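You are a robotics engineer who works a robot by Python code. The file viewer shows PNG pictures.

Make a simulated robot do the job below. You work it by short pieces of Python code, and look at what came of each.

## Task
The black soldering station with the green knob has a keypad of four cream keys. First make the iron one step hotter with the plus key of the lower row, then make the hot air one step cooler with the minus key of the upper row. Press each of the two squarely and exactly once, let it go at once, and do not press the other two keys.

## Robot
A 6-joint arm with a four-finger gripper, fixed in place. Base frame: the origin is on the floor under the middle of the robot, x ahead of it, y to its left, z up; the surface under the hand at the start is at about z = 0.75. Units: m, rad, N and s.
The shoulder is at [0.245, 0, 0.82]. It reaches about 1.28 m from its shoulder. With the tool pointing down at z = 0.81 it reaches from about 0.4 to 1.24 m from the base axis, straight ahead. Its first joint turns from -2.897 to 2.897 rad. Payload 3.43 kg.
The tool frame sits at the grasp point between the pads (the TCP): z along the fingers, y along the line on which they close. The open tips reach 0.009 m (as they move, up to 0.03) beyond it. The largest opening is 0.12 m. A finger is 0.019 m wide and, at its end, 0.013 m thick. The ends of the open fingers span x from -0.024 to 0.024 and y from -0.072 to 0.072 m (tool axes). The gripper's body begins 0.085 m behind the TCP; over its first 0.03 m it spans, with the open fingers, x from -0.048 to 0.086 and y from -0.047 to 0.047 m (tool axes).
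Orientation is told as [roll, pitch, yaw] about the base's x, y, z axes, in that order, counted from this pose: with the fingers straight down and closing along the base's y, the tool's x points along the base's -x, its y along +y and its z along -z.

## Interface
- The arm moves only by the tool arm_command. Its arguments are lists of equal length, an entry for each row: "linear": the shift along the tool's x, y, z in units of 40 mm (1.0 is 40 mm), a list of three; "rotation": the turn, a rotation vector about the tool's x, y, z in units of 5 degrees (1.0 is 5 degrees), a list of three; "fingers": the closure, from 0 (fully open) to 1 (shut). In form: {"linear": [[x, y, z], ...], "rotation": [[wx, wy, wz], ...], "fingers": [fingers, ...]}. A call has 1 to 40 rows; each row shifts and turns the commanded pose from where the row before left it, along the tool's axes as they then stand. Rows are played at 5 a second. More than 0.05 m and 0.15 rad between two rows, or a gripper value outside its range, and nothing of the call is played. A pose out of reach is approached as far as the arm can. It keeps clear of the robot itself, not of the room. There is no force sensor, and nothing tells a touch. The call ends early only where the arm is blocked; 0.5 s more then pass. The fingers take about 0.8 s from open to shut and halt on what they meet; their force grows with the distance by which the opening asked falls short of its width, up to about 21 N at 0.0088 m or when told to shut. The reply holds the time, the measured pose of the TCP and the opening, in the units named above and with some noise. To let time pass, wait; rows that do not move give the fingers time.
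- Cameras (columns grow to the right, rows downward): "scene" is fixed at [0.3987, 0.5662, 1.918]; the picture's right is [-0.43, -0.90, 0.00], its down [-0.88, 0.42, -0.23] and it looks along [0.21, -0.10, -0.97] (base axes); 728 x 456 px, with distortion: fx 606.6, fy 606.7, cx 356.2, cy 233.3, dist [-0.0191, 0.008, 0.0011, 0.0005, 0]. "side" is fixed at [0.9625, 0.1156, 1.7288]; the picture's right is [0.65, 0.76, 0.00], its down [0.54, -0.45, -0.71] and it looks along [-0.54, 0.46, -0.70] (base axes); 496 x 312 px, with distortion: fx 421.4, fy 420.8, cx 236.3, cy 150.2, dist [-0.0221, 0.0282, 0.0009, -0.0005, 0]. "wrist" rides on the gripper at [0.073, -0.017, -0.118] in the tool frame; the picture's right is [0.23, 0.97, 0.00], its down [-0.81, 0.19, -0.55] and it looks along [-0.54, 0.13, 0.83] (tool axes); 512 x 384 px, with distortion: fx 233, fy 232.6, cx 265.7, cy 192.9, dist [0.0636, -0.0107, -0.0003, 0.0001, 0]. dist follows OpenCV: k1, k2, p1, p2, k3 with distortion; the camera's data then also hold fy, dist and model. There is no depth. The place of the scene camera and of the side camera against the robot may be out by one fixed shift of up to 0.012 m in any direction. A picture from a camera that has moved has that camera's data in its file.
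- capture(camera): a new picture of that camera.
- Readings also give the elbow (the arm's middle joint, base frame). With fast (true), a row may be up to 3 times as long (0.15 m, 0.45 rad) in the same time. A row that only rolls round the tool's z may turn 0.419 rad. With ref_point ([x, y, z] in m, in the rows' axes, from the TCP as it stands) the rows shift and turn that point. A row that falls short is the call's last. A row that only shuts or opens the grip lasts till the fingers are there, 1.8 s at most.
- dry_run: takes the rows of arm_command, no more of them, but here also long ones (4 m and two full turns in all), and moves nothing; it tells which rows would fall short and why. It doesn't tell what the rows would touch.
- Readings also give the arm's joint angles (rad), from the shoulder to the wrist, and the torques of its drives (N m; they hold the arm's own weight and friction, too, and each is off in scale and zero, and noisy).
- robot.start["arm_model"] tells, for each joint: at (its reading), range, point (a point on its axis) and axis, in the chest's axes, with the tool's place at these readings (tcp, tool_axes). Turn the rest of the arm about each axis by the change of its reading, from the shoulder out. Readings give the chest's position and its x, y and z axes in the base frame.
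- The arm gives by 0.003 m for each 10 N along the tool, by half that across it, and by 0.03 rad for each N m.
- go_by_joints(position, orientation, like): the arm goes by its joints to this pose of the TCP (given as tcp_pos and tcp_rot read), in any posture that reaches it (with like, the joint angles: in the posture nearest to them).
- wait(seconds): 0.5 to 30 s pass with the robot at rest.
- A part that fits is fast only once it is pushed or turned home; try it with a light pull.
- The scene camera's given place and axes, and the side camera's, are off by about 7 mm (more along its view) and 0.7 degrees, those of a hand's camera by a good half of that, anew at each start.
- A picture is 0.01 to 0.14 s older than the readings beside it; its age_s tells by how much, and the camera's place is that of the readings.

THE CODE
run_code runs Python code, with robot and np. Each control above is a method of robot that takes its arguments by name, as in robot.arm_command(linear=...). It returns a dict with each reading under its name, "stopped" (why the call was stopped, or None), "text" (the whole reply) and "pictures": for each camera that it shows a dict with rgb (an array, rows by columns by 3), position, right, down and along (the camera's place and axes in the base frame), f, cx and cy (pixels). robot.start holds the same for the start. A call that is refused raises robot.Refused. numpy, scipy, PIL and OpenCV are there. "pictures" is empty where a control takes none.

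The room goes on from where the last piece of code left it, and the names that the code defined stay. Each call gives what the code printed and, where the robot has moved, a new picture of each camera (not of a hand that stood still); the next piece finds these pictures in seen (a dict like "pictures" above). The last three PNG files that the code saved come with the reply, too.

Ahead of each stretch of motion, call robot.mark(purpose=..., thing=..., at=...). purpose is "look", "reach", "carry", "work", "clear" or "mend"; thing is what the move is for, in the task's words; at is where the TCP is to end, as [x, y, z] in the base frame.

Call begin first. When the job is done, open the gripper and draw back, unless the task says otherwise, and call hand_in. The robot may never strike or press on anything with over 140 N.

Request:
begin()

```text
The code runs in /workdir/runs/start0.
t: 0.0
tcp_pos: [0.381, 0.1732, 1.162]
tcp_rot: [0.003, 0.002, 0.001]
finger_gap: 0.1196
joint angles: [-0.974, -0.625, 0.0, 1.136, -0.009, 1.562, 0.972]
joint torques: [1.71, 3.28, 0.04, -19.43, 0.3, 0.12, 0.19]
elbow: [0.0831, -0.2422, 1.2267]
chest position: [0.2546, -0.0004, 0.8172]
chest axes: [[0.9999, 0.0, -0.0132], [0.0, 1.0, 0.0], [0.0132, 0.0, 0.9999]]
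at 0 s; pictures: scene, wrist, side
```

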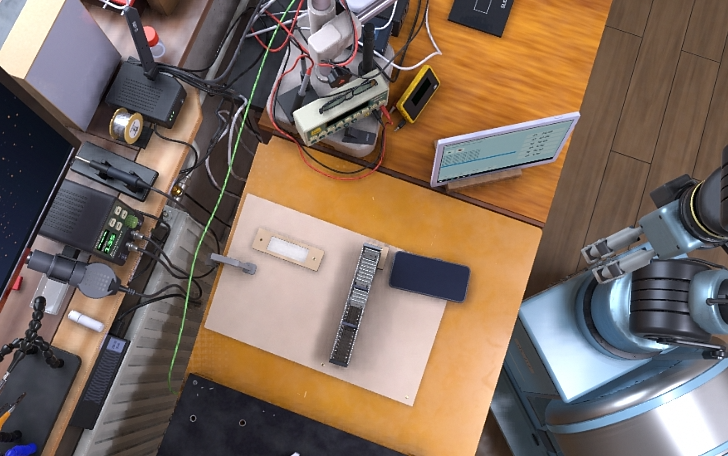

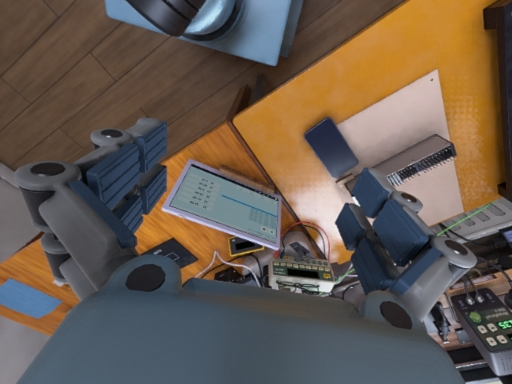

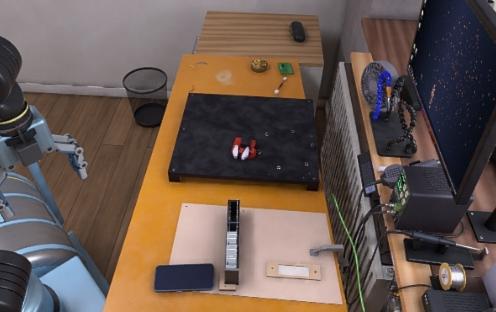

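```python
import cv2
from PIL import Image
S=robot.start
print(S.keys())
for k,v in S.items():
    if k not in('pictures','text'): print(k,v)
for c,p in S['pictures'].items():
    print(c,{k:v for k,v in p.items() if k!='rgb'})
def crop(p,box,s,name):
    im=Image.fromarray(p['rgb']).crop(box); im=im.resize((im.width*s,im.height*s),Image.BICUBIC); im.save(name)
P=S['pictures']
crop(P['scene'],(20,150,200,330),5,'a.png')
crop(P['side'],(350,130,496,290),6,'b.png')
crop(P['wrist'],(412,260,512,384),7,'c.png')
```

```text
dict_keys(['stopped', 'text', 't', 'tcp_pos', 'tcp_rot', 'finger_gap', 'joint angles', 'joint torques', 'elbow', 'chest position', 'chest axes', 'pictures', 'arm_model'])
stopped None
t 0.0
tcp_pos [0.381, 0.1732, 1.162]
tcp_rot [0.003, 0.002, 0.001]
finger_gap 0.1196
joint angles [-0.974, -0.625, 0.0, 1.136, -0.009, 1.562, 0.972]
joint torques [1.71, 3.28, 0.04, -19.43, 0.3, 0.12, 0.19]
elbow [0.0831, -0.2422, 1.2267]
chest position [0.2546, -0.0004, 0.8172]
chest axes [[0.9999, 0.0, -0.0132], [0.0, 1.0, 0.0], [0.0132, 0.0, 0.9999]]
arm_model {'at': [-0.97337, -0.62518, 0.0, 1.13621, -0.00803, 1.56137, 0.97285], 'range': [[-2.86234, 2.86234], [-0.90757, 1.46608], [0.0, 0.0], [0.48869, 2.9147], [-2.86234, 2.86234], [-2.00713, 2.00713], [-3.00197, 3.00197]], 'point': [[-0.0087, 0.0, -0.1566], [-0.0108, 0.0, 0.0034], [-0.0616, -0.0723, 0.1239], [-0.1802, -0.2411, 0.4052], [0.0428, 0.0903, 0.5941], [0.099, 0.173, 0.5949], [0.1007, 0.1732, 0.5299]], 'axis': [[0.0132, 0.0, -0.9999], [0.0, 0.0, 0.0], [0.0, 0.0, 0.0], [0.0, 0.0, 0.0], [0.5625, 0.8268, 0.0074], [-0.8266, 0.5625, -0.0189], [0.0251, 0.0034, -0.9997]], 'slides': [False, False, False, False, False, False, False], 'tcp': [0.1051, 0.1738, 0.3519], 'tool_axes': [[-0.9997, -0.0006, -0.0251], [-0.0006, 1.0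, 0.0034], [0.0251, 0.0034, -0.9997]]}
scene {'position': array([0.3987, 0.5662, 1.918 ]), 'right': array([-0.4302, -0.9027,  0.    ]), 'down': array([-0.8789,  0.4188, -0.2283]), 'along': array([ 0.2061, -0.0982, -0.9736]), 'f': 606.6, 'cx': 356.2, 'cy': 233.3, 'fy': 606.7, 'dist': array([-0.0191,  0.008 ,  0.0011,  0.0005,  0.    ]), 'model': 'radial', 'age_s': 0.038}
wrist {'position': array([0.3076, 0.1555, 1.28  ]), 'right': array([-0.2304,  0.9731,  0.0037]), 'down': array([0.8113, 0.19  , 0.5528]), 'along': array([ 0.5372,  0.1303, -0.8333]), 'f': 233.0, 'cx': 265.7, 'cy': 192.9, 'fy': 232.6, 'dist': array([ 0.0636, -0.0107, -0.0003,  0.0001,  0.    ]), 'model': 'radial', 'age_s': 0.029}
side {'position': array([0.9625, 0.1156, 1.7288]), 'right': array([0.6453, 0.764 , 0.    ]), 'down': array([ 0.5373, -0.4538, -0.7109]), 'along': array([-0.5431,  0.4587, -0.7033]), 'f': 421.4, 'cx': 236.3, 'cy': 150.2, 'fy': 420.8, 'dist': array([-0.0221,  0.0282,  0.0009, -0.0005,  0.    ]), 'model': 'radial', 'age_s': 0.027}
at 0 s; pictures: a.png, b.png, c.png
```

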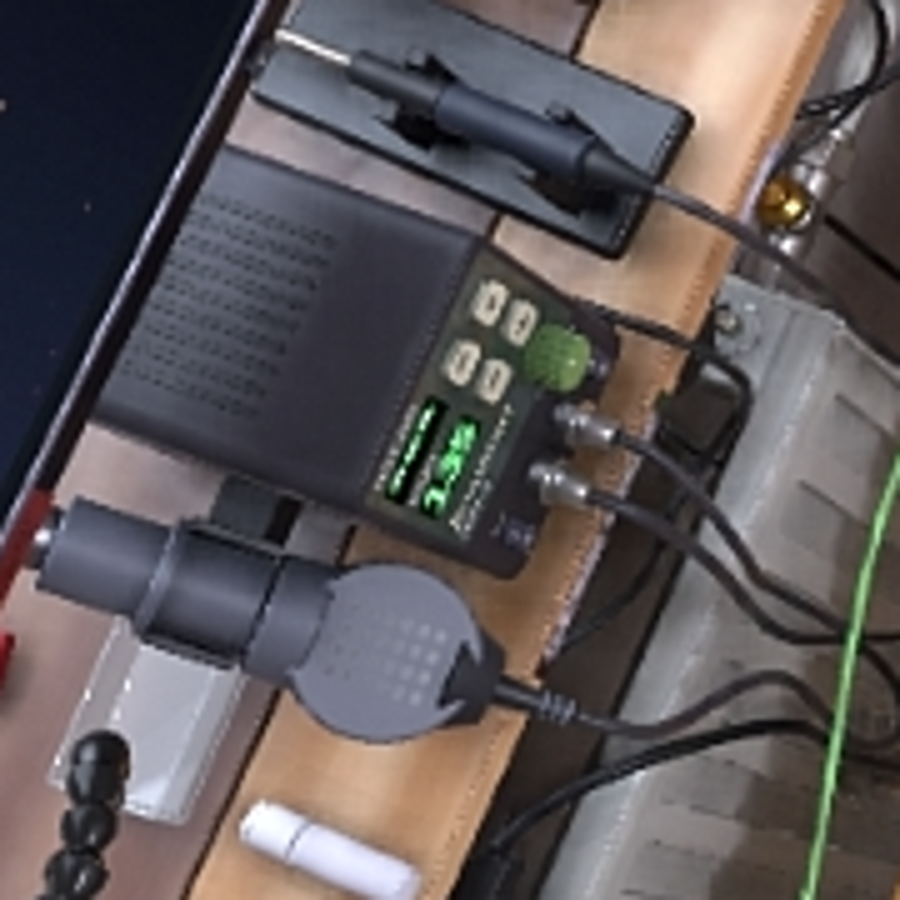

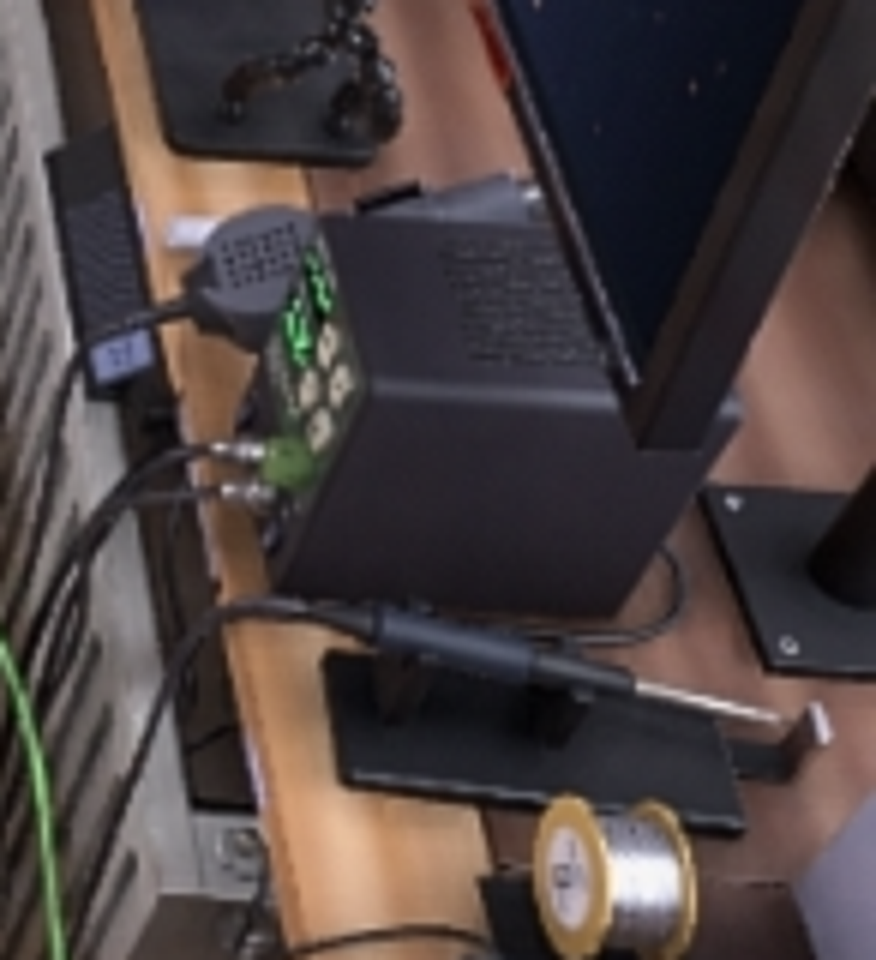

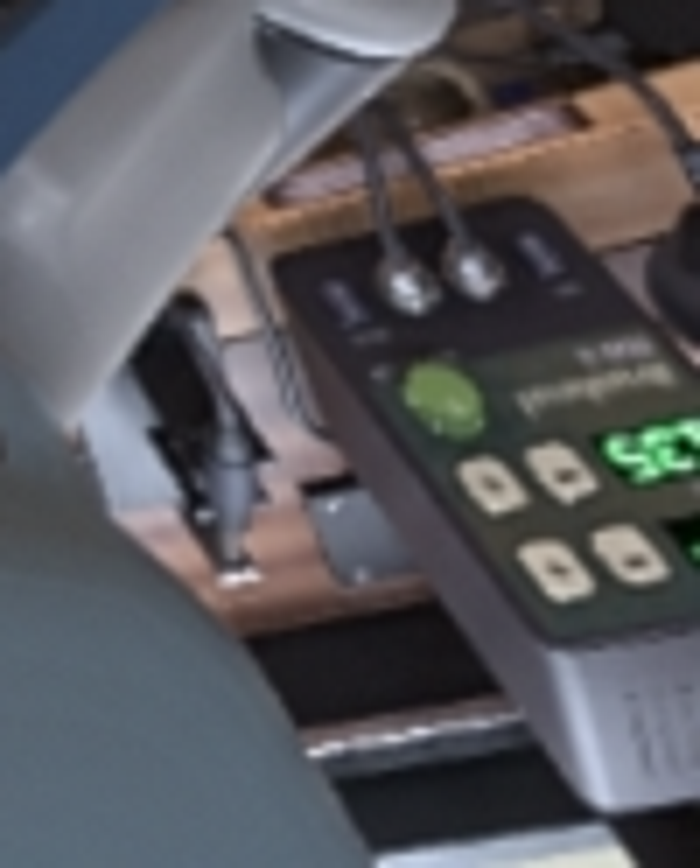

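```python
from scipy.spatial.transform import Rotation as Rot
np.set_printoptions(precision=4,suppress=True,linewidth=150)
def K(p): return np.array([[p['f'],0,p['cx']],[0,p['fy'],p['cy']],[0,0,1.]])
def Rc(p): return np.array([p['right'],p['down'],p['along']])
def ray(p,uv):
    x=cv2.undistortPoints(np.array([[uv]],float),K(p),np.array(p['dist'],float))[0,0]
    d=Rc(p).T@np.array([x[0],x[1],1]); return np.array(p['position']),d/np.linalg.norm(d)
def proj(p,X):
    X=np.atleast_2d(X).astype(float)
    Y=(X-p['position'])@Rc(p).T
    return cv2.projectPoints(Y,np.zeros(3),np.zeros(3),K(p),np.array(p['dist'],float))[0][:,0]
def tri(obs):
    A=np.zeros((3,3));b=np.zeros(3);rs=[ray(p,uv) for p,uv in obs]
    for o,d in rs:
        M=np.eye(3)-np.outer(d,d);A+=M;b+=M@o
    X=np.linalg.solve(A,b)
    return X,[round(float(np.linalg.norm(np.cross(X-o,d))),4) for o,d in rs]
fa=lambda x,y:((x+.5)/5-.5+20,(y+.5)/5-.5+150)
fb=lambda x,y:((x+.5)/6-.5+350,(y+.5)/6-.5+130)
fc=lambda x,y:((x+.5)/7-.5+412,(y+.5)/7-.5+260)
pts={'U+':((490,303),(340,387),(556,570)),'U-':((462,363),(328,345),(632,555)),'L+':((520,322),(319,430),(492,485)),'L-':((493,381),(308,390),(562,473)),
'knob':((560,358),(283,465),(443,398)),'topR':((480,238),(370,388),(545,645)),'botR':((620,330),(272,590),(275,262))}
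for k,(a,b,c) in pts.items():
    o=[(P['scene'],fa(*a)),(P['side'],fb(*b)),(P['wrist'],fc(*c))]
    print(k,tri(o),tri(o[:2]),tri([o[0],o[2]]))
def avg(cam,n=8):
    ps=[robot.capture(camera=cam)['pictures'][cam] for i in range(n)]
    p=dict(ps[-1]); p['rgb']=np.mean([q['rgb'].astype(float) for q in ps],0).round().astype(np.uint8); return p
A0={c:avg(c,6) for c in('scene','side','wrist')}
crop(A0['scene'],(0,0,728,456),2,'a.png')
crop(A0['side'],(0,0,496,312),3,'b.png')
crop(A0['wrist'],(0,0,512,384),3,'c.png')
```

```text
U+ (array([0.7654, 0.7871, 1.0096]), [0.0182, 0.0128, 0.0081]) (array([0.7657, 0.7791, 1.0281]), [0.0135, 0.0135]) (array([0.7823, 0.8012, 0.996 ]), [0.0084, 0.0084])
U- (array([0.7509, 0.8014, 1.0096]), [0.0185, 0.0129, 0.0081]) (array([0.7515, 0.7931, 1.0281]), [0.0137, 0.0137]) (array([0.7674, 0.8159, 0.9961]), [0.0086, 0.0086])
L+ (array([0.7653, 0.7867, 0.9843]), [0.019, 0.0131, 0.0085]) (array([0.7657, 0.7784, 1.004 ]), [0.014, 0.014]) (array([0.7828, 0.8014, 0.9695]), [0.0089, 0.0089])
L- (array([0.7512, 0.8007, 0.9845]), [0.0187, 0.0133, 0.0079]) (array([0.7519, 0.7927, 1.0029]), [0.0142, 0.0142]) (array([0.7682, 0.8158, 0.9702]), [0.0085, 0.0085])
knob (array([0.7588, 0.7851, 0.9588]), [0.0191, 0.0132, 0.0081]) (array([0.7596, 0.777 , 0.9782]), [0.0143, 0.0143]) (array([0.7761, 0.8   , 0.9436]), [0.009, 0.009])
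topR (array([0.7783, 0.7782, 1.0272]), [0.0185, 0.0131, 0.0085]) (array([0.7781, 0.7702, 1.0462]), [0.0137, 0.0137]) (array([0.7962, 0.7924, 1.0134]), [0.0083, 0.0083])
botR (array([0.7775, 0.7771, 0.9021]), [0.0225, 0.0138, 0.0111]) (array([0.7789, 0.7662, 0.9288]), [0.0152, 0.0152]) (array([0.7973, 0.793 , 0.8827]), [0.0125, 0.0125])
at 0 s; pictures: a.png, b.png, c.png
```

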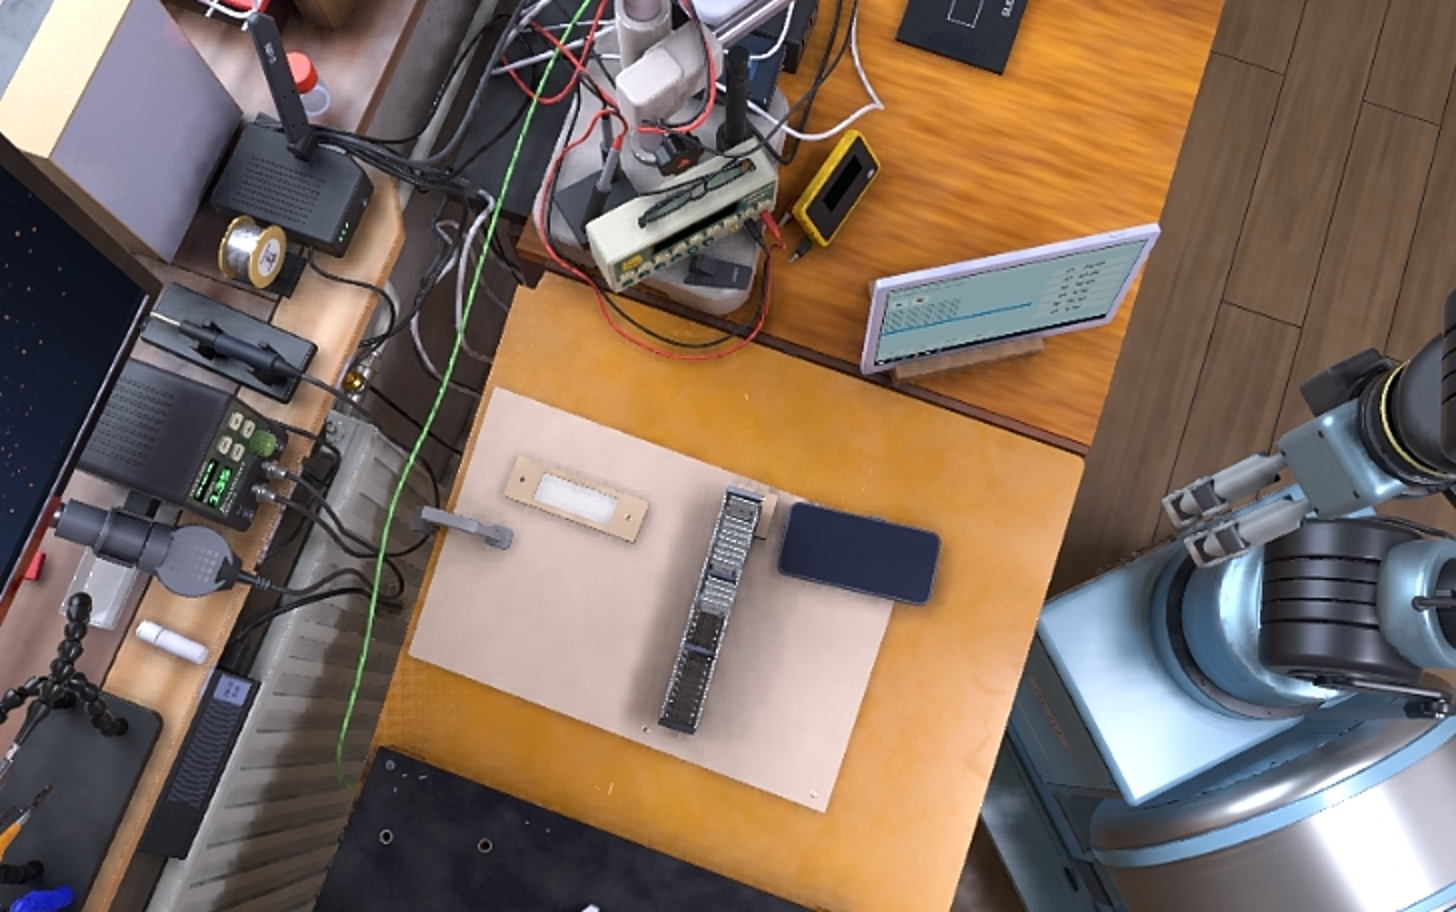

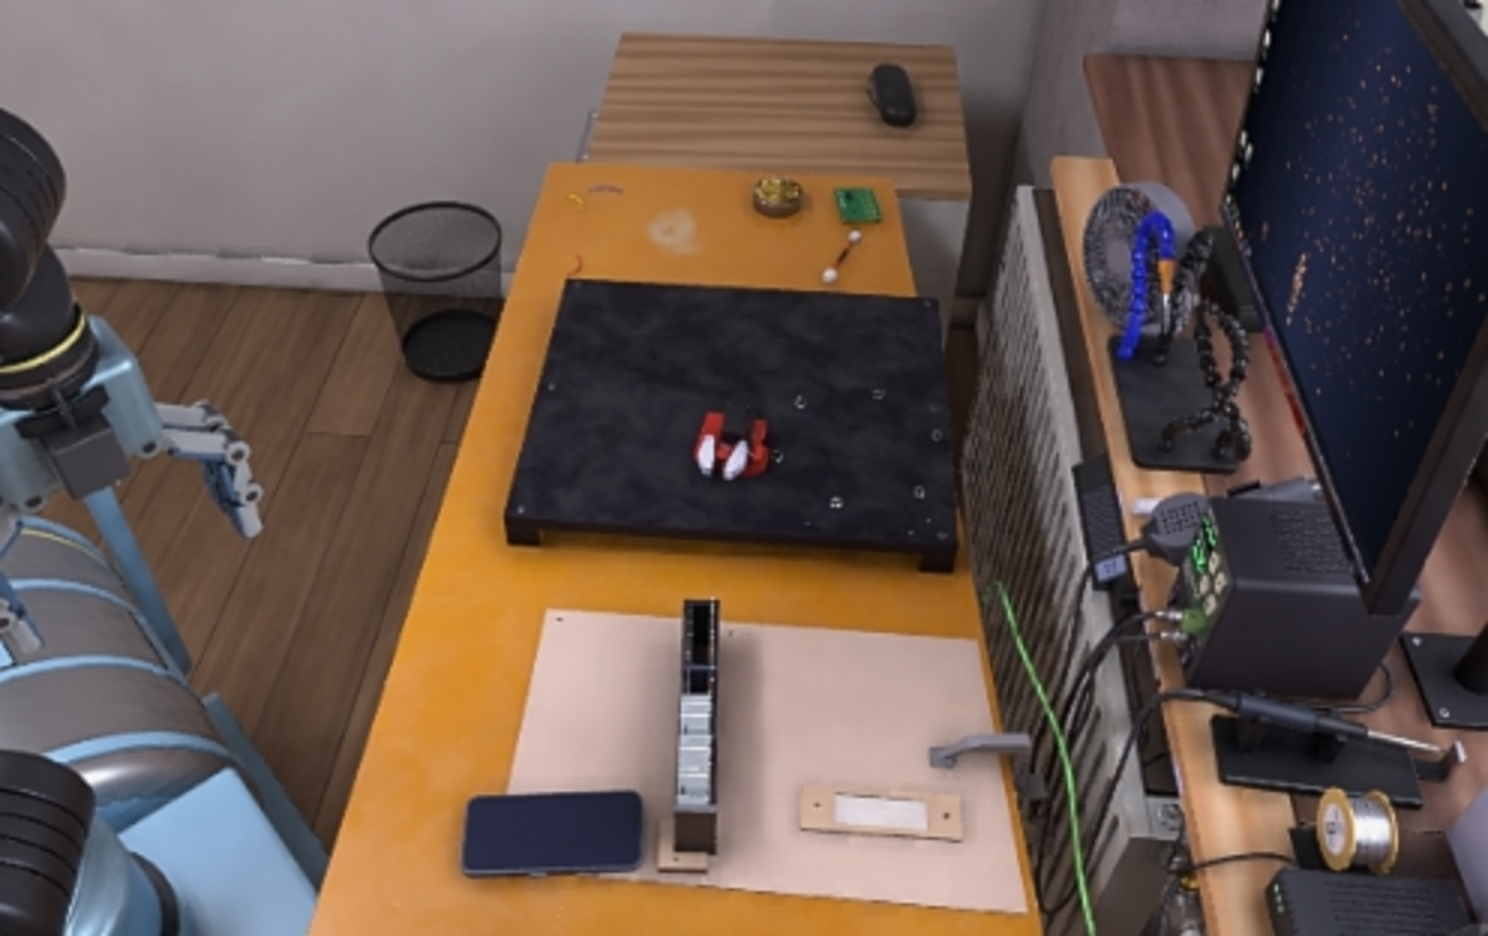

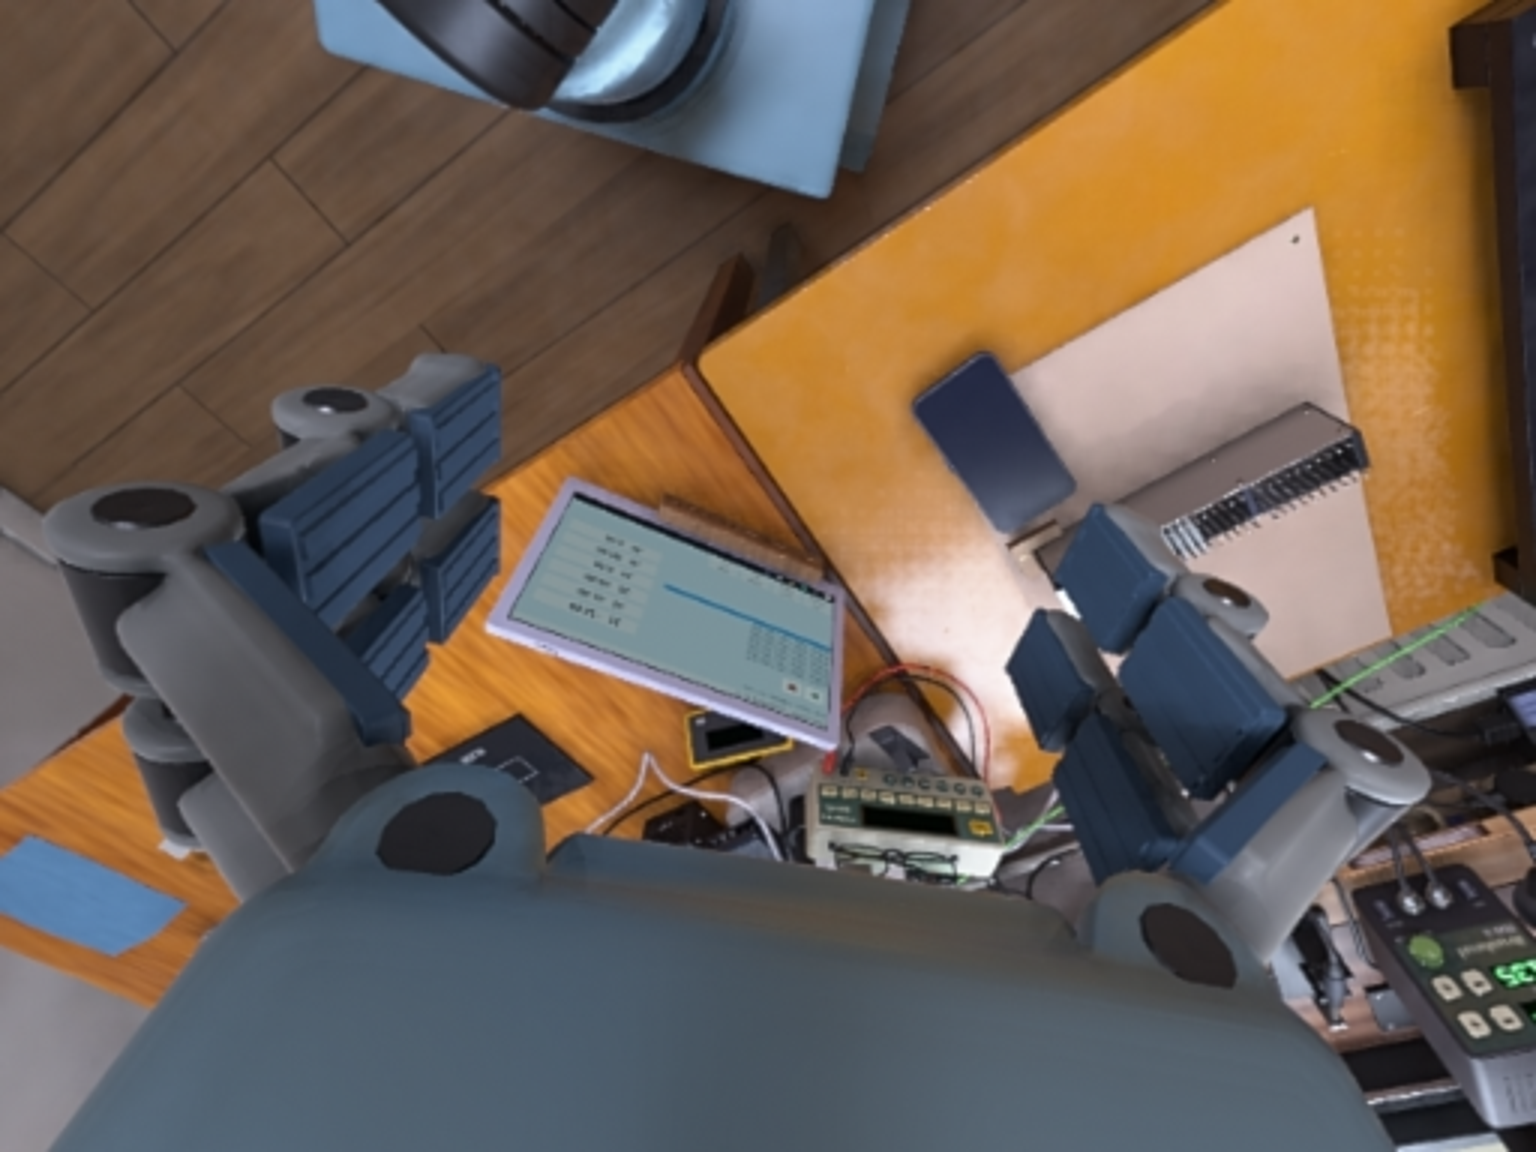

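```python
crop(A0['wrist'],(70,100,190,240),8,'a.png')
crop(A0['wrist'],(320,150,440,290),8,'b.png')
i1=Image.fromarray(A0['side']['rgb']).crop((0,110,110,240)).resize((880,1040),Image.BICUBIC)
i2=Image.fromarray(A0['scene']['rgb']).crop((570,180,680,310)).resize((880,1040),Image.BICUBIC)
im=Image.new('RGB',(1760,1040));im.paste(i1,(0,0));im.paste(i2,(880,0));im.save('c.png')
```

```text
at 0 s; pictures: a.png, b.png, c.png
```

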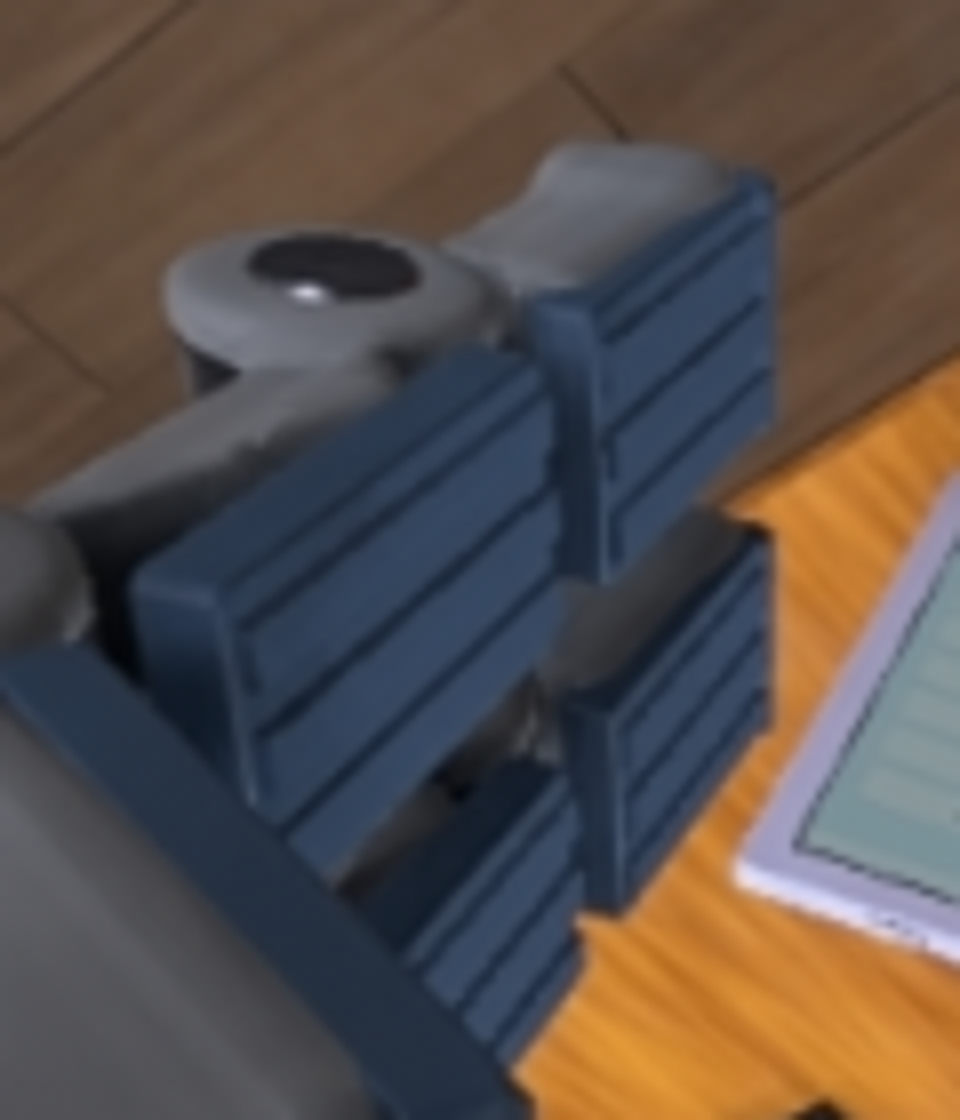

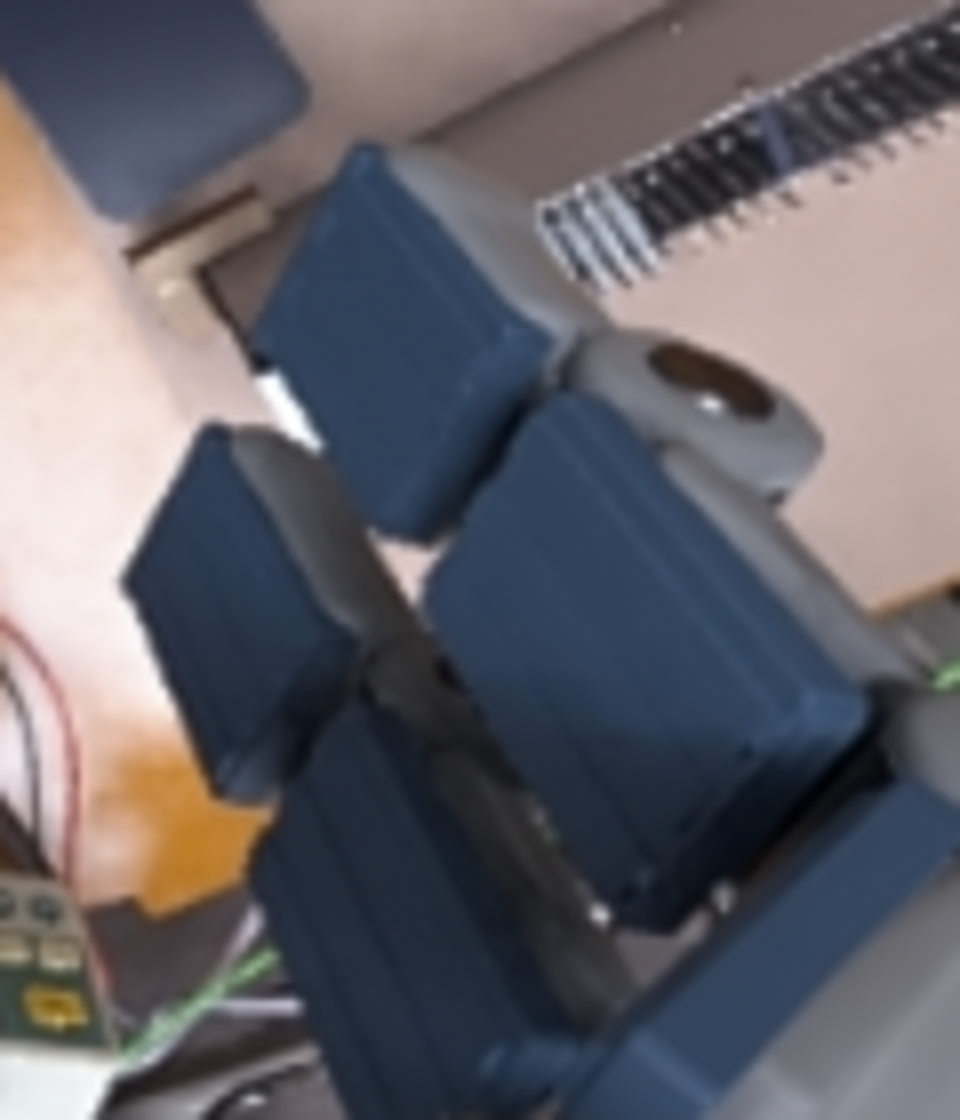

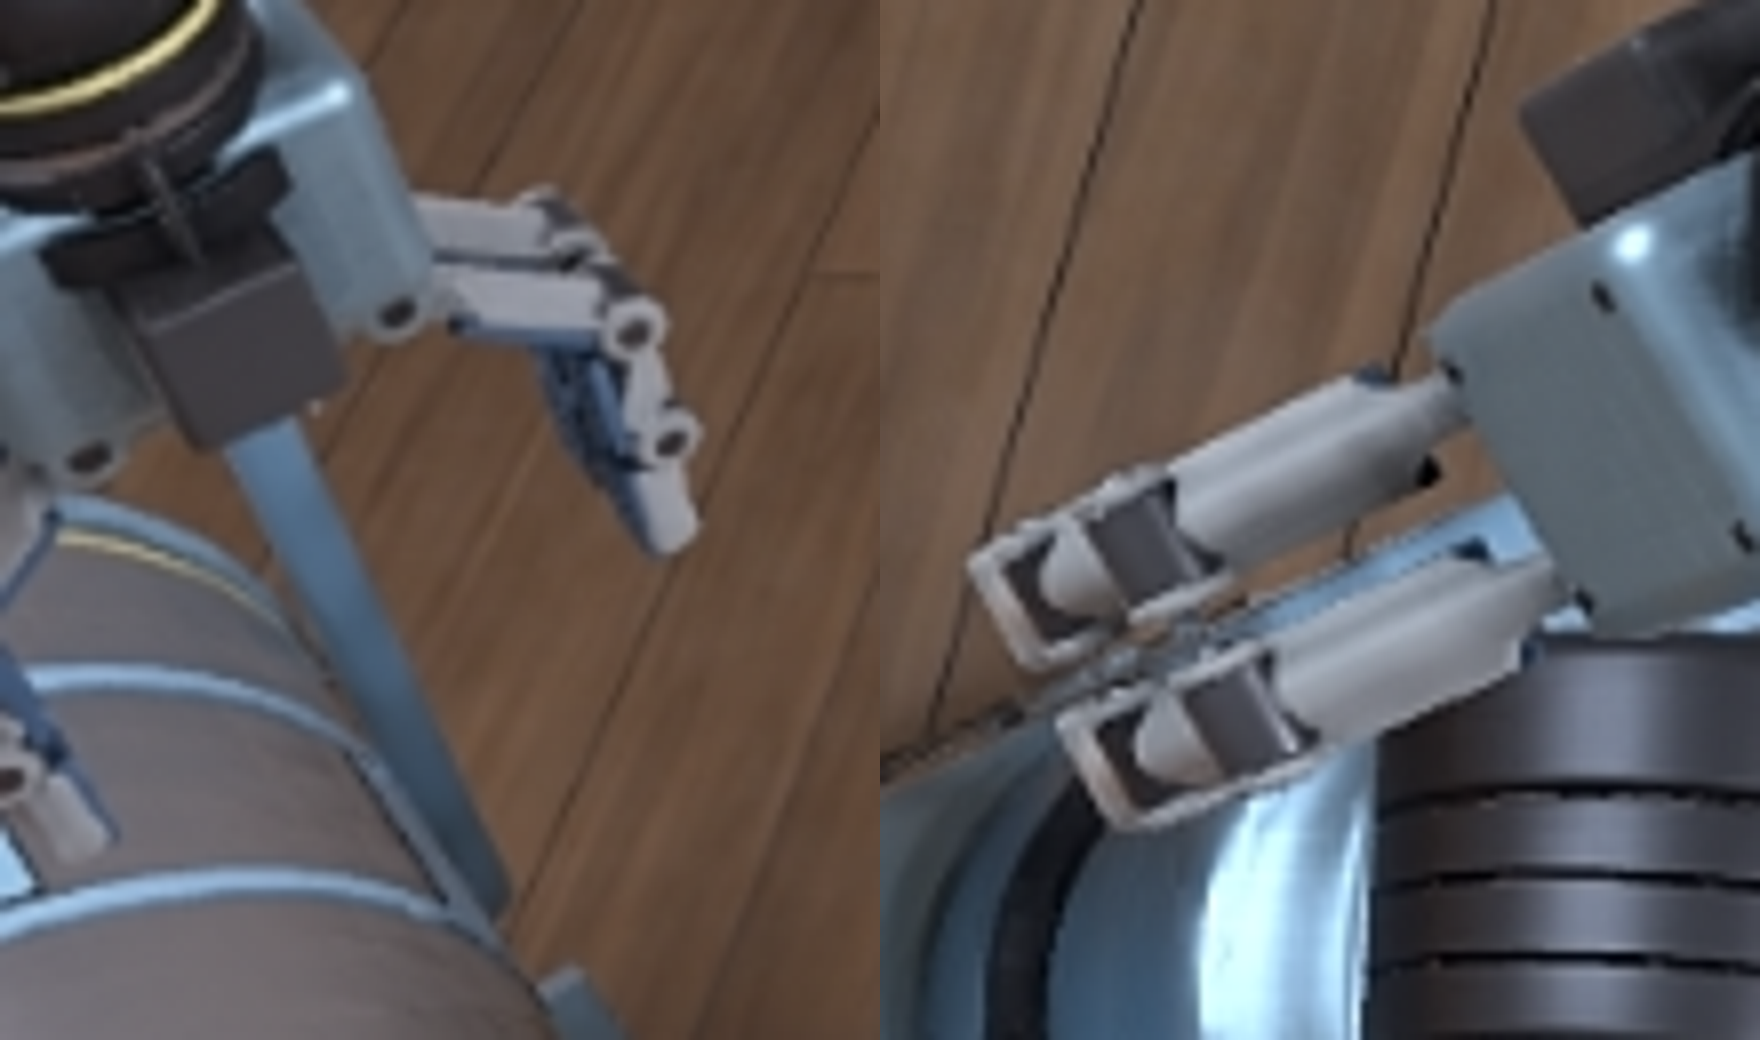

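```python
from scipy.optimize import least_squares
R0=np.diag([-1.,1,-1])
def Rt(rpy): return Rot.from_euler('xyz',rpy).as_matrix()@R0
Rs=Rt(S['tcp_rot']); ps=np.array(S['tcp_pos'])
w=P['wrist']
camp=Rs.T@(w['position']-ps); camR=Rc(w)@Rs
print(camp,camR)
wt=dict(w); wt['position']=camp; wt['right'],wt['down'],wt['along']=camR
ga=lambda x,y:((x+.5)/8-.5+70,(y+.5)/8-.5+100)
gb=lambda x,y:((x+.5)/8-.5+320,(y+.5)/8-.5+150)
xs=[.024,.005,-.005,-.024]
uvL=[ga(775,185),ga(775,420),ga(773,540),ga(772,720)]
uvR=[gb(355,150),gb(252,345),gb(203,428),gb(122,582)]
X=np.array([[x,-.0598,.009] for x in xs]+[[x,.0598,.009] for x in xs])
print(np.c_[proj(wt,X),np.array(uvL+uvR)])
for uv,y in [(u,-.0598) for u in uvL]+[(u,.0598) for u in uvR]:
    o,d=ray(wt,uv); print(o+d*(y-o[1])/d[1], o+d*(.009-o[2])/d[2])
# green lead: intersect side rays with scene curve
g_scene=np.array([(585,5),(545,70),(510,170),(485,250),(460,340),(435,410),(400,490),(382,550),(368,640),(350,710),(340,760)])/2
g_side=np.array([(1002,590),(1025,650),(1050,710),(1068,780),(1078,860),(1090,930)])/3
from scipy.interpolate import interp1d
gi=interp1d(np.arange(len(g_scene)),g_scene,axis=0)(np.linspace(0,len(g_scene)-1,300))
for s in g_side:
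    r=[tri([(P['scene'],tuple(q)),(P['side'],tuple(s))]) for q in gi]
    j=np.argmin([x[1][0] for x in r]); print('green',r[j])
```

```text
[ 0.0737 -0.0173 -0.1179] [[ 0.2294  0.9733 -0.0003]
 [-0.8104  0.1909 -0.5539]
 [-0.539   0.1273  0.8326]]
[[167.2391 121.8652 166.4375 122.6875]
 [167.427  153.8253 166.4375 152.0625]
 [167.446  168.7049 166.1875 167.0625]
 [167.3734 194.0159 166.0625 189.5625]
 [371.2332 167.4718 363.9375 168.3125]
 [357.0607 192.9793 351.0625 192.6875]
 [350.4274 205.0167 344.9375 203.0625]
 [339.1011 225.7278 334.8125 222.3125]]
[ 0.0239 -0.0598  0.0077] [ 0.0234 -0.0602  0.009 ]
[ 0.0069 -0.0598  0.0074] [ 0.006  -0.0604  0.009 ]
[-0.0027 -0.0598  0.0068] [-0.004  -0.0605  0.009 ]
[-0.0188 -0.0598  0.0066] [-0.0206 -0.0606  0.009 ]
[0.0198 0.0598 0.0159] [0.0225 0.0559 0.009 ]
[0.0007 0.0598 0.0156] [0.0043 0.056  0.009 ]
[-0.0088  0.0598  0.0163] [-0.0043  0.0556  0.009 ]
[-0.0272  0.0598  0.0163] [-0.0217  0.0556  0.009 ]
green (array([0.5371, 0.8843, 0.7182]), [0.0121, 0.0121])
green (array([0.5555, 0.9215, 0.5999]), [0.0061, 0.0061])
green (array([0.5913, 0.9385, 0.5064]), [0.0, 0.0])
green (array([0.642 , 0.9325, 0.4264]), [0.0, 0.0])
green (array([0.6595, 1.0193, 0.1505]), [0.0001, 0.0001])
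green (array([ 0.695 ,  1.081 , -0.0897]), [0.0, 0.0])
at 0 s; pictures: none, as the robot has not moved
```

```python
s2=lambda x,y:((x+.5)/2-.5,(y+.5)/2-.5)
s3=lambda x,y:((x+.5)/3-.5,(y+.5)/3-.5)
feat={k:{'scene':fa(*a),'side':fb(*b),'wrist':fc(*c)} for k,(a,b,c) in pts.items() if k!='botR'}
feat['m1']={'scene':s2(826,811),'side':s3(547,609),'wrist':s3(1312,208)}
feat['hole']={'scene':s2(814,795),'side':s3(559,620),'wrist':s3(1295,239)}
feat['m2']={'scene':s2(409,654),'side':s3(978,640),'wrist':s3(1392,637)}
feat['m3']={'scene':s2(497,387),'side':s3(1025,911)}
feat['dc']={'scene':s2(1085,458),'wrist':s3(697,357)}
feat['t1']={'scene':s2(1158,224),'wrist':s3(487,628)}
feat['t2']={'scene':s2(877,281),'wrist':s3(838,748)}
feat['h1']={'scene':s2(522,479),'side':s3(946,816)}
feat['h2']={'scene':s2(628,518),'side':s3(817,805)}
feat['r1']={'scene':s2(386,836),'side':s3(919,492)}
feat['r2']={'scene':s2(485,845),'side':s3(836,503)}
def adj(p,d):
    q=dict(p); q['position']=p['position']+d[:3]; R=Rc(p)@Rot.from_rotvec(d[3:6]).as_matrix().T
    q['right'],q['down'],q['along']=R; return q
names=list(feat); X0=np.array([tri([(P[c],uv) for c,uv in feat[k].items()])[0] for k in names])
cams=['scene','side','wrist']
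tipside=[((.024,.0598,.009),(655/8,110+556/8)),((.024,-.0598,.009),(120/8,110+838/8))]
def res(v):
    C={c:adj(P[c],v[6*i:6*i+6]) for i,c in enumerate(cams)}
    Xs=v[18:].reshape(-1,3); r=[]
    for k,X in zip(names,Xs):
        for c,uv in feat[k].items(): r+=list((proj(C[c],X)[0]-uv)/.5)
        if k in('m1','m2','m3'): r.append((X[2]-.753)/.005)
    for t,uv in tipside: r+=list((proj(C['side'],ps+Rs@np.array(t))[0]-uv)/1.2)
    for i,(a,b) in enumerate([(.008,.009),(.008,.009),(.003,.005)]): r+=list(v[6*i:6*i+3]/a)+list(v[6*i+3:6*i+6]/b)
    return np.array(r)
sol=least_squares(res,np.r_[np.zeros(18),X0.ravel()]); v=sol.x
print(sol.cost,v[:18].reshape(3,6))
C0={c:adj(P[c],v[6*i:6*i+6]) for i,c in enumerate(cams)}
F0=dict(zip(names,v[18:].reshape(-1,3)))
for k in F0: print(k,F0[k])
for c,L in(('side',g_side),('wrist',np.array([(1480,605),(1400,655),(1315,705),(1055,812),(1010,847),(965,880)])/3)):
  for s in L:
    r=[tri([(C0['scene'],tuple(q)),(C0[c],tuple(s))]) for q in gi]
    j=np.argmin([x[1][0] for x in r]); print('green',c,r[j])
```

```text
61.573975138685135 [[-0.0131  0.0011 -0.0083 -0.002   0.0229  0.0003]
 [-0.0239 -0.0015  0.0164 -0.008  -0.008  -0.0207]
 [-0.013  -0.0039  0.0109 -0.0008  0.0119  0.0058]]
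U+ [0.7455 0.7905 1.0051]
U- [0.7311 0.805  1.0054]
L+ [0.7454 0.7905 0.9794]
L- [0.7313 0.8047 0.9798]
knob [0.7388 0.7891 0.9536]
topR [0.7586 0.7816 1.0225]
m1 [0.267  0.4942 0.7603]
hole [0.2847 0.4969 0.7581]
m2 [0.563  0.7854 0.7568]
m3 [0.7668 0.6066 0.7536]
dc [0.455  0.1151 0.7535]
t1 [0.5986 0.0269 0.9346]
t2 [0.6563 0.2705 0.9304]
h1 [0.6697 0.6208 0.7586]
h2 [0.5906 0.5441 0.7619]
r1 [0.4184 0.857  0.7943]
r2 [0.3739 0.7807 0.7963]
green side (array([0.5405, 0.8541, 0.7494]), [0.0, 0.0])
green side (array([0.6098, 0.7976, 0.772 ]), [0.0, 0.0])
green side (array([0.7187, 0.6382, 0.9585]), [0.0, 0.0])
green side (array([0.7656, 0.5936, 0.9716]), [0.0, 0.0])
green side (array([0.7811, 0.634 , 0.8251]), [0.0, 0.0])
green side (array([0.8048, 0.6631, 0.6956]), [0.0, 0.0])
green wrist (array([0.5255, 0.8705, 0.7311]), [0.0001, 0.0001])
green wrist (array([0.5852, 0.8211, 0.7484]), [0.0002, 0.0002])
green wrist (array([0.655 , 0.7752, 0.7572]), [0.0005, 0.0005])
green wrist (array([0.861 , 0.5899, 0.7661]), [0.0007, 0.0007])
green wrist (array([0.9038, 0.5485, 0.7877]), [0.0001, 0.0001])
green wrist (array([0.9458, 0.5065, 0.8078]), [0.0001, 0.0001])
at 0 s; pictures: none, as the robot has not moved
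```

```python
def res(v,pr=False):
    C={c:adj(P[c],v[6*i:6*i+6]) for i,c in enumerate(cams)}
    Xs=v[18:].reshape(-1,3); r=[]
    for k,X in zip(names,Xs):
        for c,uv in feat[k].items():
            e=(proj(C[c],X)[0]-uv); r+=list(e/.5)
            if pr: print(k,c,e.round(1),end='; ')
        if pr: print(X)
    for i,(a,b) in enumerate([(.008,.009),(.008,.009),(.003,.005)]): r+=list(v[6*i:6*i+3]/a)+list(v[6*i+3:6*i+6]/b)
    return np.array(r)
sol=least_squares(res,np.r_[np.zeros(18),X0.ravel()],loss='soft_l1'); v=sol.x
print(sol.cost,v[:18].reshape(3,6)); res(v,True)
C0={c:adj(P[c],v[6*i:6*i+6]) for i,c in enumerate(cams)}
F0=dict(zip(names,v[18:].reshape(-1,3)))
for t,uv in tipside: print(proj(C0['side'],ps+Rs@np.array(t))[0],proj(P['side'],ps+Rs@np.array(t))[0],uv)
```

```text
6.420515634703588 [[-0.0083  0.0015 -0.0107  0.0047  0.0075 -0.0011]
 [ 0.0093 -0.0004 -0.0003  0.0046 -0.0068 -0.0093]
 [-0.     -0.0002  0.001  -0.0012 -0.      0.0014]]
U+ scene [-0.1 -0.1]; U+ side [-0.2  0. ]; U+ wrist [ 0.1 -0.1]; [0.7699 0.7995 0.9969]
U- scene [-0.1  0. ]; U- side [-0.1 -0. ]; U- wrist [-0.1  0. ]; [0.7552 0.8142 0.997 ]
L+ scene [0.1 0.1]; L+ side [0.1 0.1]; L+ wrist [-0.   0.1]; [0.77   0.7995 0.971 ]
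L- scene [ 0.1 -0.1]; L- side [ 0.2 -0.2]; L- wrist [ 0.  -0.1]; [0.7557 0.814  0.9712]
knob scene [0.1 0.1]; knob side [ 0.2 -0.2]; knob wrist [-0.1  0. ]; [0.7635 0.7983 0.9449]
topR scene [ 0. -0.]; topR side [-0.   0.4]; topR wrist [ 0.3 -0. ]; [0.783  0.7904 1.0146]
m1 scene [-0.1  0.1]; m1 side [-0.2  0.1]; m1 wrist [0.  0.1]; [0.2881 0.5021 0.7433]
hole scene [ 0.1 -0.3]; hole side [0.2 0.2]; hole wrist [ 0.2 -0.2]; [0.3059 0.505  0.7403]
m2 scene [-0.2 -0. ]; m2 side [-0.3 -0.2]; m2 wrist [-0.2 -0. ]; [0.5878 0.7954 0.7451]
m3 scene [-0.1 -0. ]; m3 side [-0.2  0. ]; [0.7934 0.615  0.7475]
dc scene [-0.   0.1]; dc wrist [-0.1  0.1]; [0.4781 0.117  0.7333]
t1 scene [ 0.1 -0.1]; t1 wrist [ 0.2 -0.1]; [0.62   0.0276 0.9223]
t2 scene [-0.1  0.3]; t2 wrist [-0.4  0.2]; [0.6786 0.274  0.9202]
h1 scene [0.1 0. ]; h1 side [ 0.1 -0. ]; [0.6957 0.6295 0.7497]
h2 scene [-0.1 -0. ]; h2 side [-0.1  0. ]; [0.6161 0.5524 0.7497]
r1 scene [0.2 0. ]; r1 side [ 0.3 -0. ]; [0.4409 0.8671 0.7845]
r2 scene [0.1 0. ]; r2 side [ 0.1 -0. ]; [0.3961 0.7906 0.7842]
[ 67.6625 162.8295] [ 75.5182 166.5278] (81.875, 179.5)
[  3.1386 195.1769] [ 11.3733 199.0207] (15.0, 214.75)
at 0 s; pictures: none, as the robot has not moved
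```

```python
from scipy.spatial.transform import Slerp
def frame(a):
    n=np.array([np.cos(a),np.sin(a),0]); l=np.array([-np.sin(a),np.cos(a),0]); return np.c_[l,[0,0,1.],n]
Rg=frame(np.radians(45))
def rows(p,R,poses,f=0.):
    L=[];W=[]
    for q,Q in poses:
        L.append((R.T@(q-p)/.04).tolist()); W.append((Rot.from_matrix(R.T@Q).as_rotvec()/np.radians(5)).tolist()); p,R=q,Q
    return dict(linear=L,rotation=W,fingers=[f]*len(L))
tipA=np.array([.0138,-.066,.009]); tipB=np.array([-.0138,-.066,.009])
pL=F0['L+']+[0,0,.003]-Rg@tipA
p1=pL-.15*Rg[:,2]
def bez(c,s): 
    c=[np.array(x,float) for x in c]
    while len(c)>1: c=[a*(1-s)+b*s for a,b in zip(c[:-1],c[1:])]
    return c[0]
N=20; sl=Slerp([0,1],Rot.from_matrix([Rs,Rg]))
ease=lambda t:(1-np.cos(np.pi*t))/2
ctrl=[ps,ps+(p1-ps)*.33+[0,0,.02],p1-.17*Rg[:,2],p1]
path=[(bez(ctrl,ease(i/N)),sl(ease(i/N)).as_matrix()) for i in range(1,N+1)]
rw=rows(ps,Rs,path)
print(pL,p1,max(np.linalg.norm(rw['linear'],axis=1))*.04,max(np.linalg.norm(rw['rotation'],axis=1))*np.radians(5))
rw2=rows(ps,Rs,path+[(pL,Rg),(F0['U-']-Rg@tipB,Rg)])
print(robot.dry_run(**rw2)['text'])
```

```text
[0.7734 0.7834 1.04  ] [0.6674 0.6773 1.04  ] 0.049295729591276594 0.13424095270987088
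every row is in reach
at 0 s; pictures: scene, wrist, side
```

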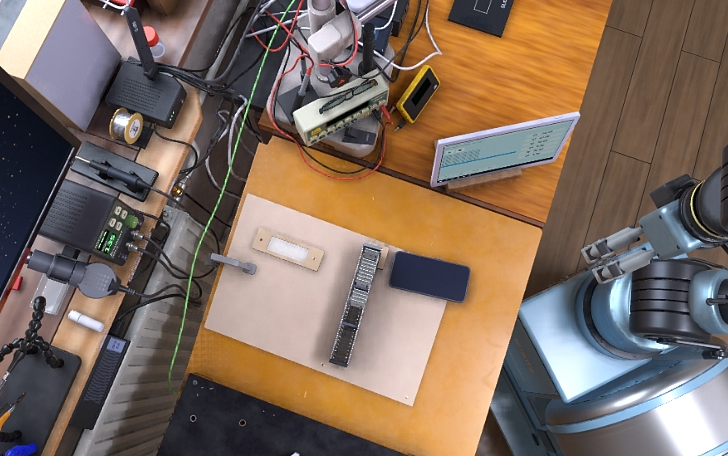

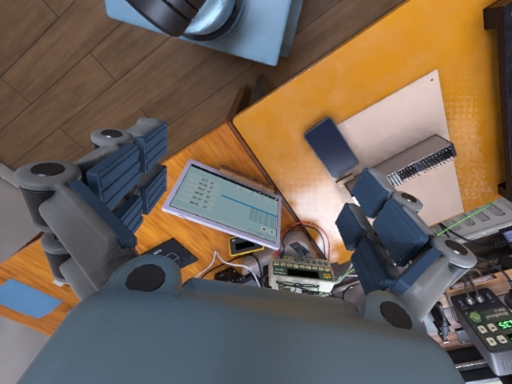

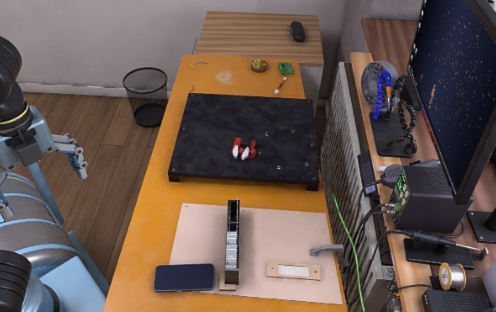

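```python
robot.mark(purpose="reach",thing="plus key of the lower row",at=pL.round(4).tolist())
r=robot.arm_command(**rw); print(r['text'])
cp,cR=p1.copy(),Rg.copy()
def snap(n=6,cs=('wrist','scene','side')):
    out={};T=[];Q=[]
    for c in cs:
        rs=[robot.capture(camera=c) for i in range(n)]
        ps_=[x['pictures'][c] for x in rs]
        p=dict(ps_[-1]); p['rgb']=np.mean([q['rgb'].astype(float) for q in ps_],0).round().astype(np.uint8)
        for k in('position','right','down','along'): p[k]=np.mean([q[k] for q in ps_],0)
        out[c]=p
        for x in rs:
            if 'tcp_pos' in x: T.append(x['tcp_pos']);Q.append(x['tcp_rot'])
    out['T']=T;out['Q']=Q
    return out
A1=snap()
print(A1['T'][:3],A1['Q'][:3]); print({k:v for k,v in A1['wrist'].items() if k!='rgb'})
print(Rot.from_matrix(Rg.T@Rt(r['tcp_rot'])).as_rotvec(), np.array(r['tcp_pos'])-p1)
Image.fromarray(np.rot90(A1['wrist']['rgb'],1)).resize((384*3,512*3),Image.BICUBIC).save('a.png')
```

```text
t: 4.7
tcp_pos: [0.6682, 0.6778, 1.0423]
tcp_rot: [1.532, -0.011, -0.779]
finger_gap: 0.1196
joint angles: [-1.127, 0.192, 0.0, 2.176, -1.478, 0.337, 3.032]
joint torques: [1.2, -28.09, 0.15, -20.04, -0.45, -0.04, 0.17]
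elbow: [0.2857, 0.0869, 1.3088]
joints allow a turn about the tool's z of: [0.0, -6.109]
chest position: [0.2547, -0.0003, 0.8171]
chest axes: [[0.9999, 0.0, -0.0133], [0.0, 1.0, -0.0001], [0.0133, 0.0001, 0.9999]]
[] []
{'position': array([0.534 , 0.6433, 1.0284]), 'right': array([-0.1464,  0.1982,  0.9692]), 'down': array([ 0.1931, -0.9552,  0.2244]), 'along': array([0.9702, 0.22  , 0.1016]), 'f': 233.0, 'cx': 265.7, 'cy': 192.9, 'fy': 232.6, 'dist': array([ 0.0636, -0.0107, -0.0003,  0.0001,  0.    ]), 'model': 'radial', 'age_s': 0.037}
[ 0.0388  0.0062 -0.0111] [0.0008 0.0005 0.0023]
at 5 s; pictures: scene, wrist, side, a.png
```

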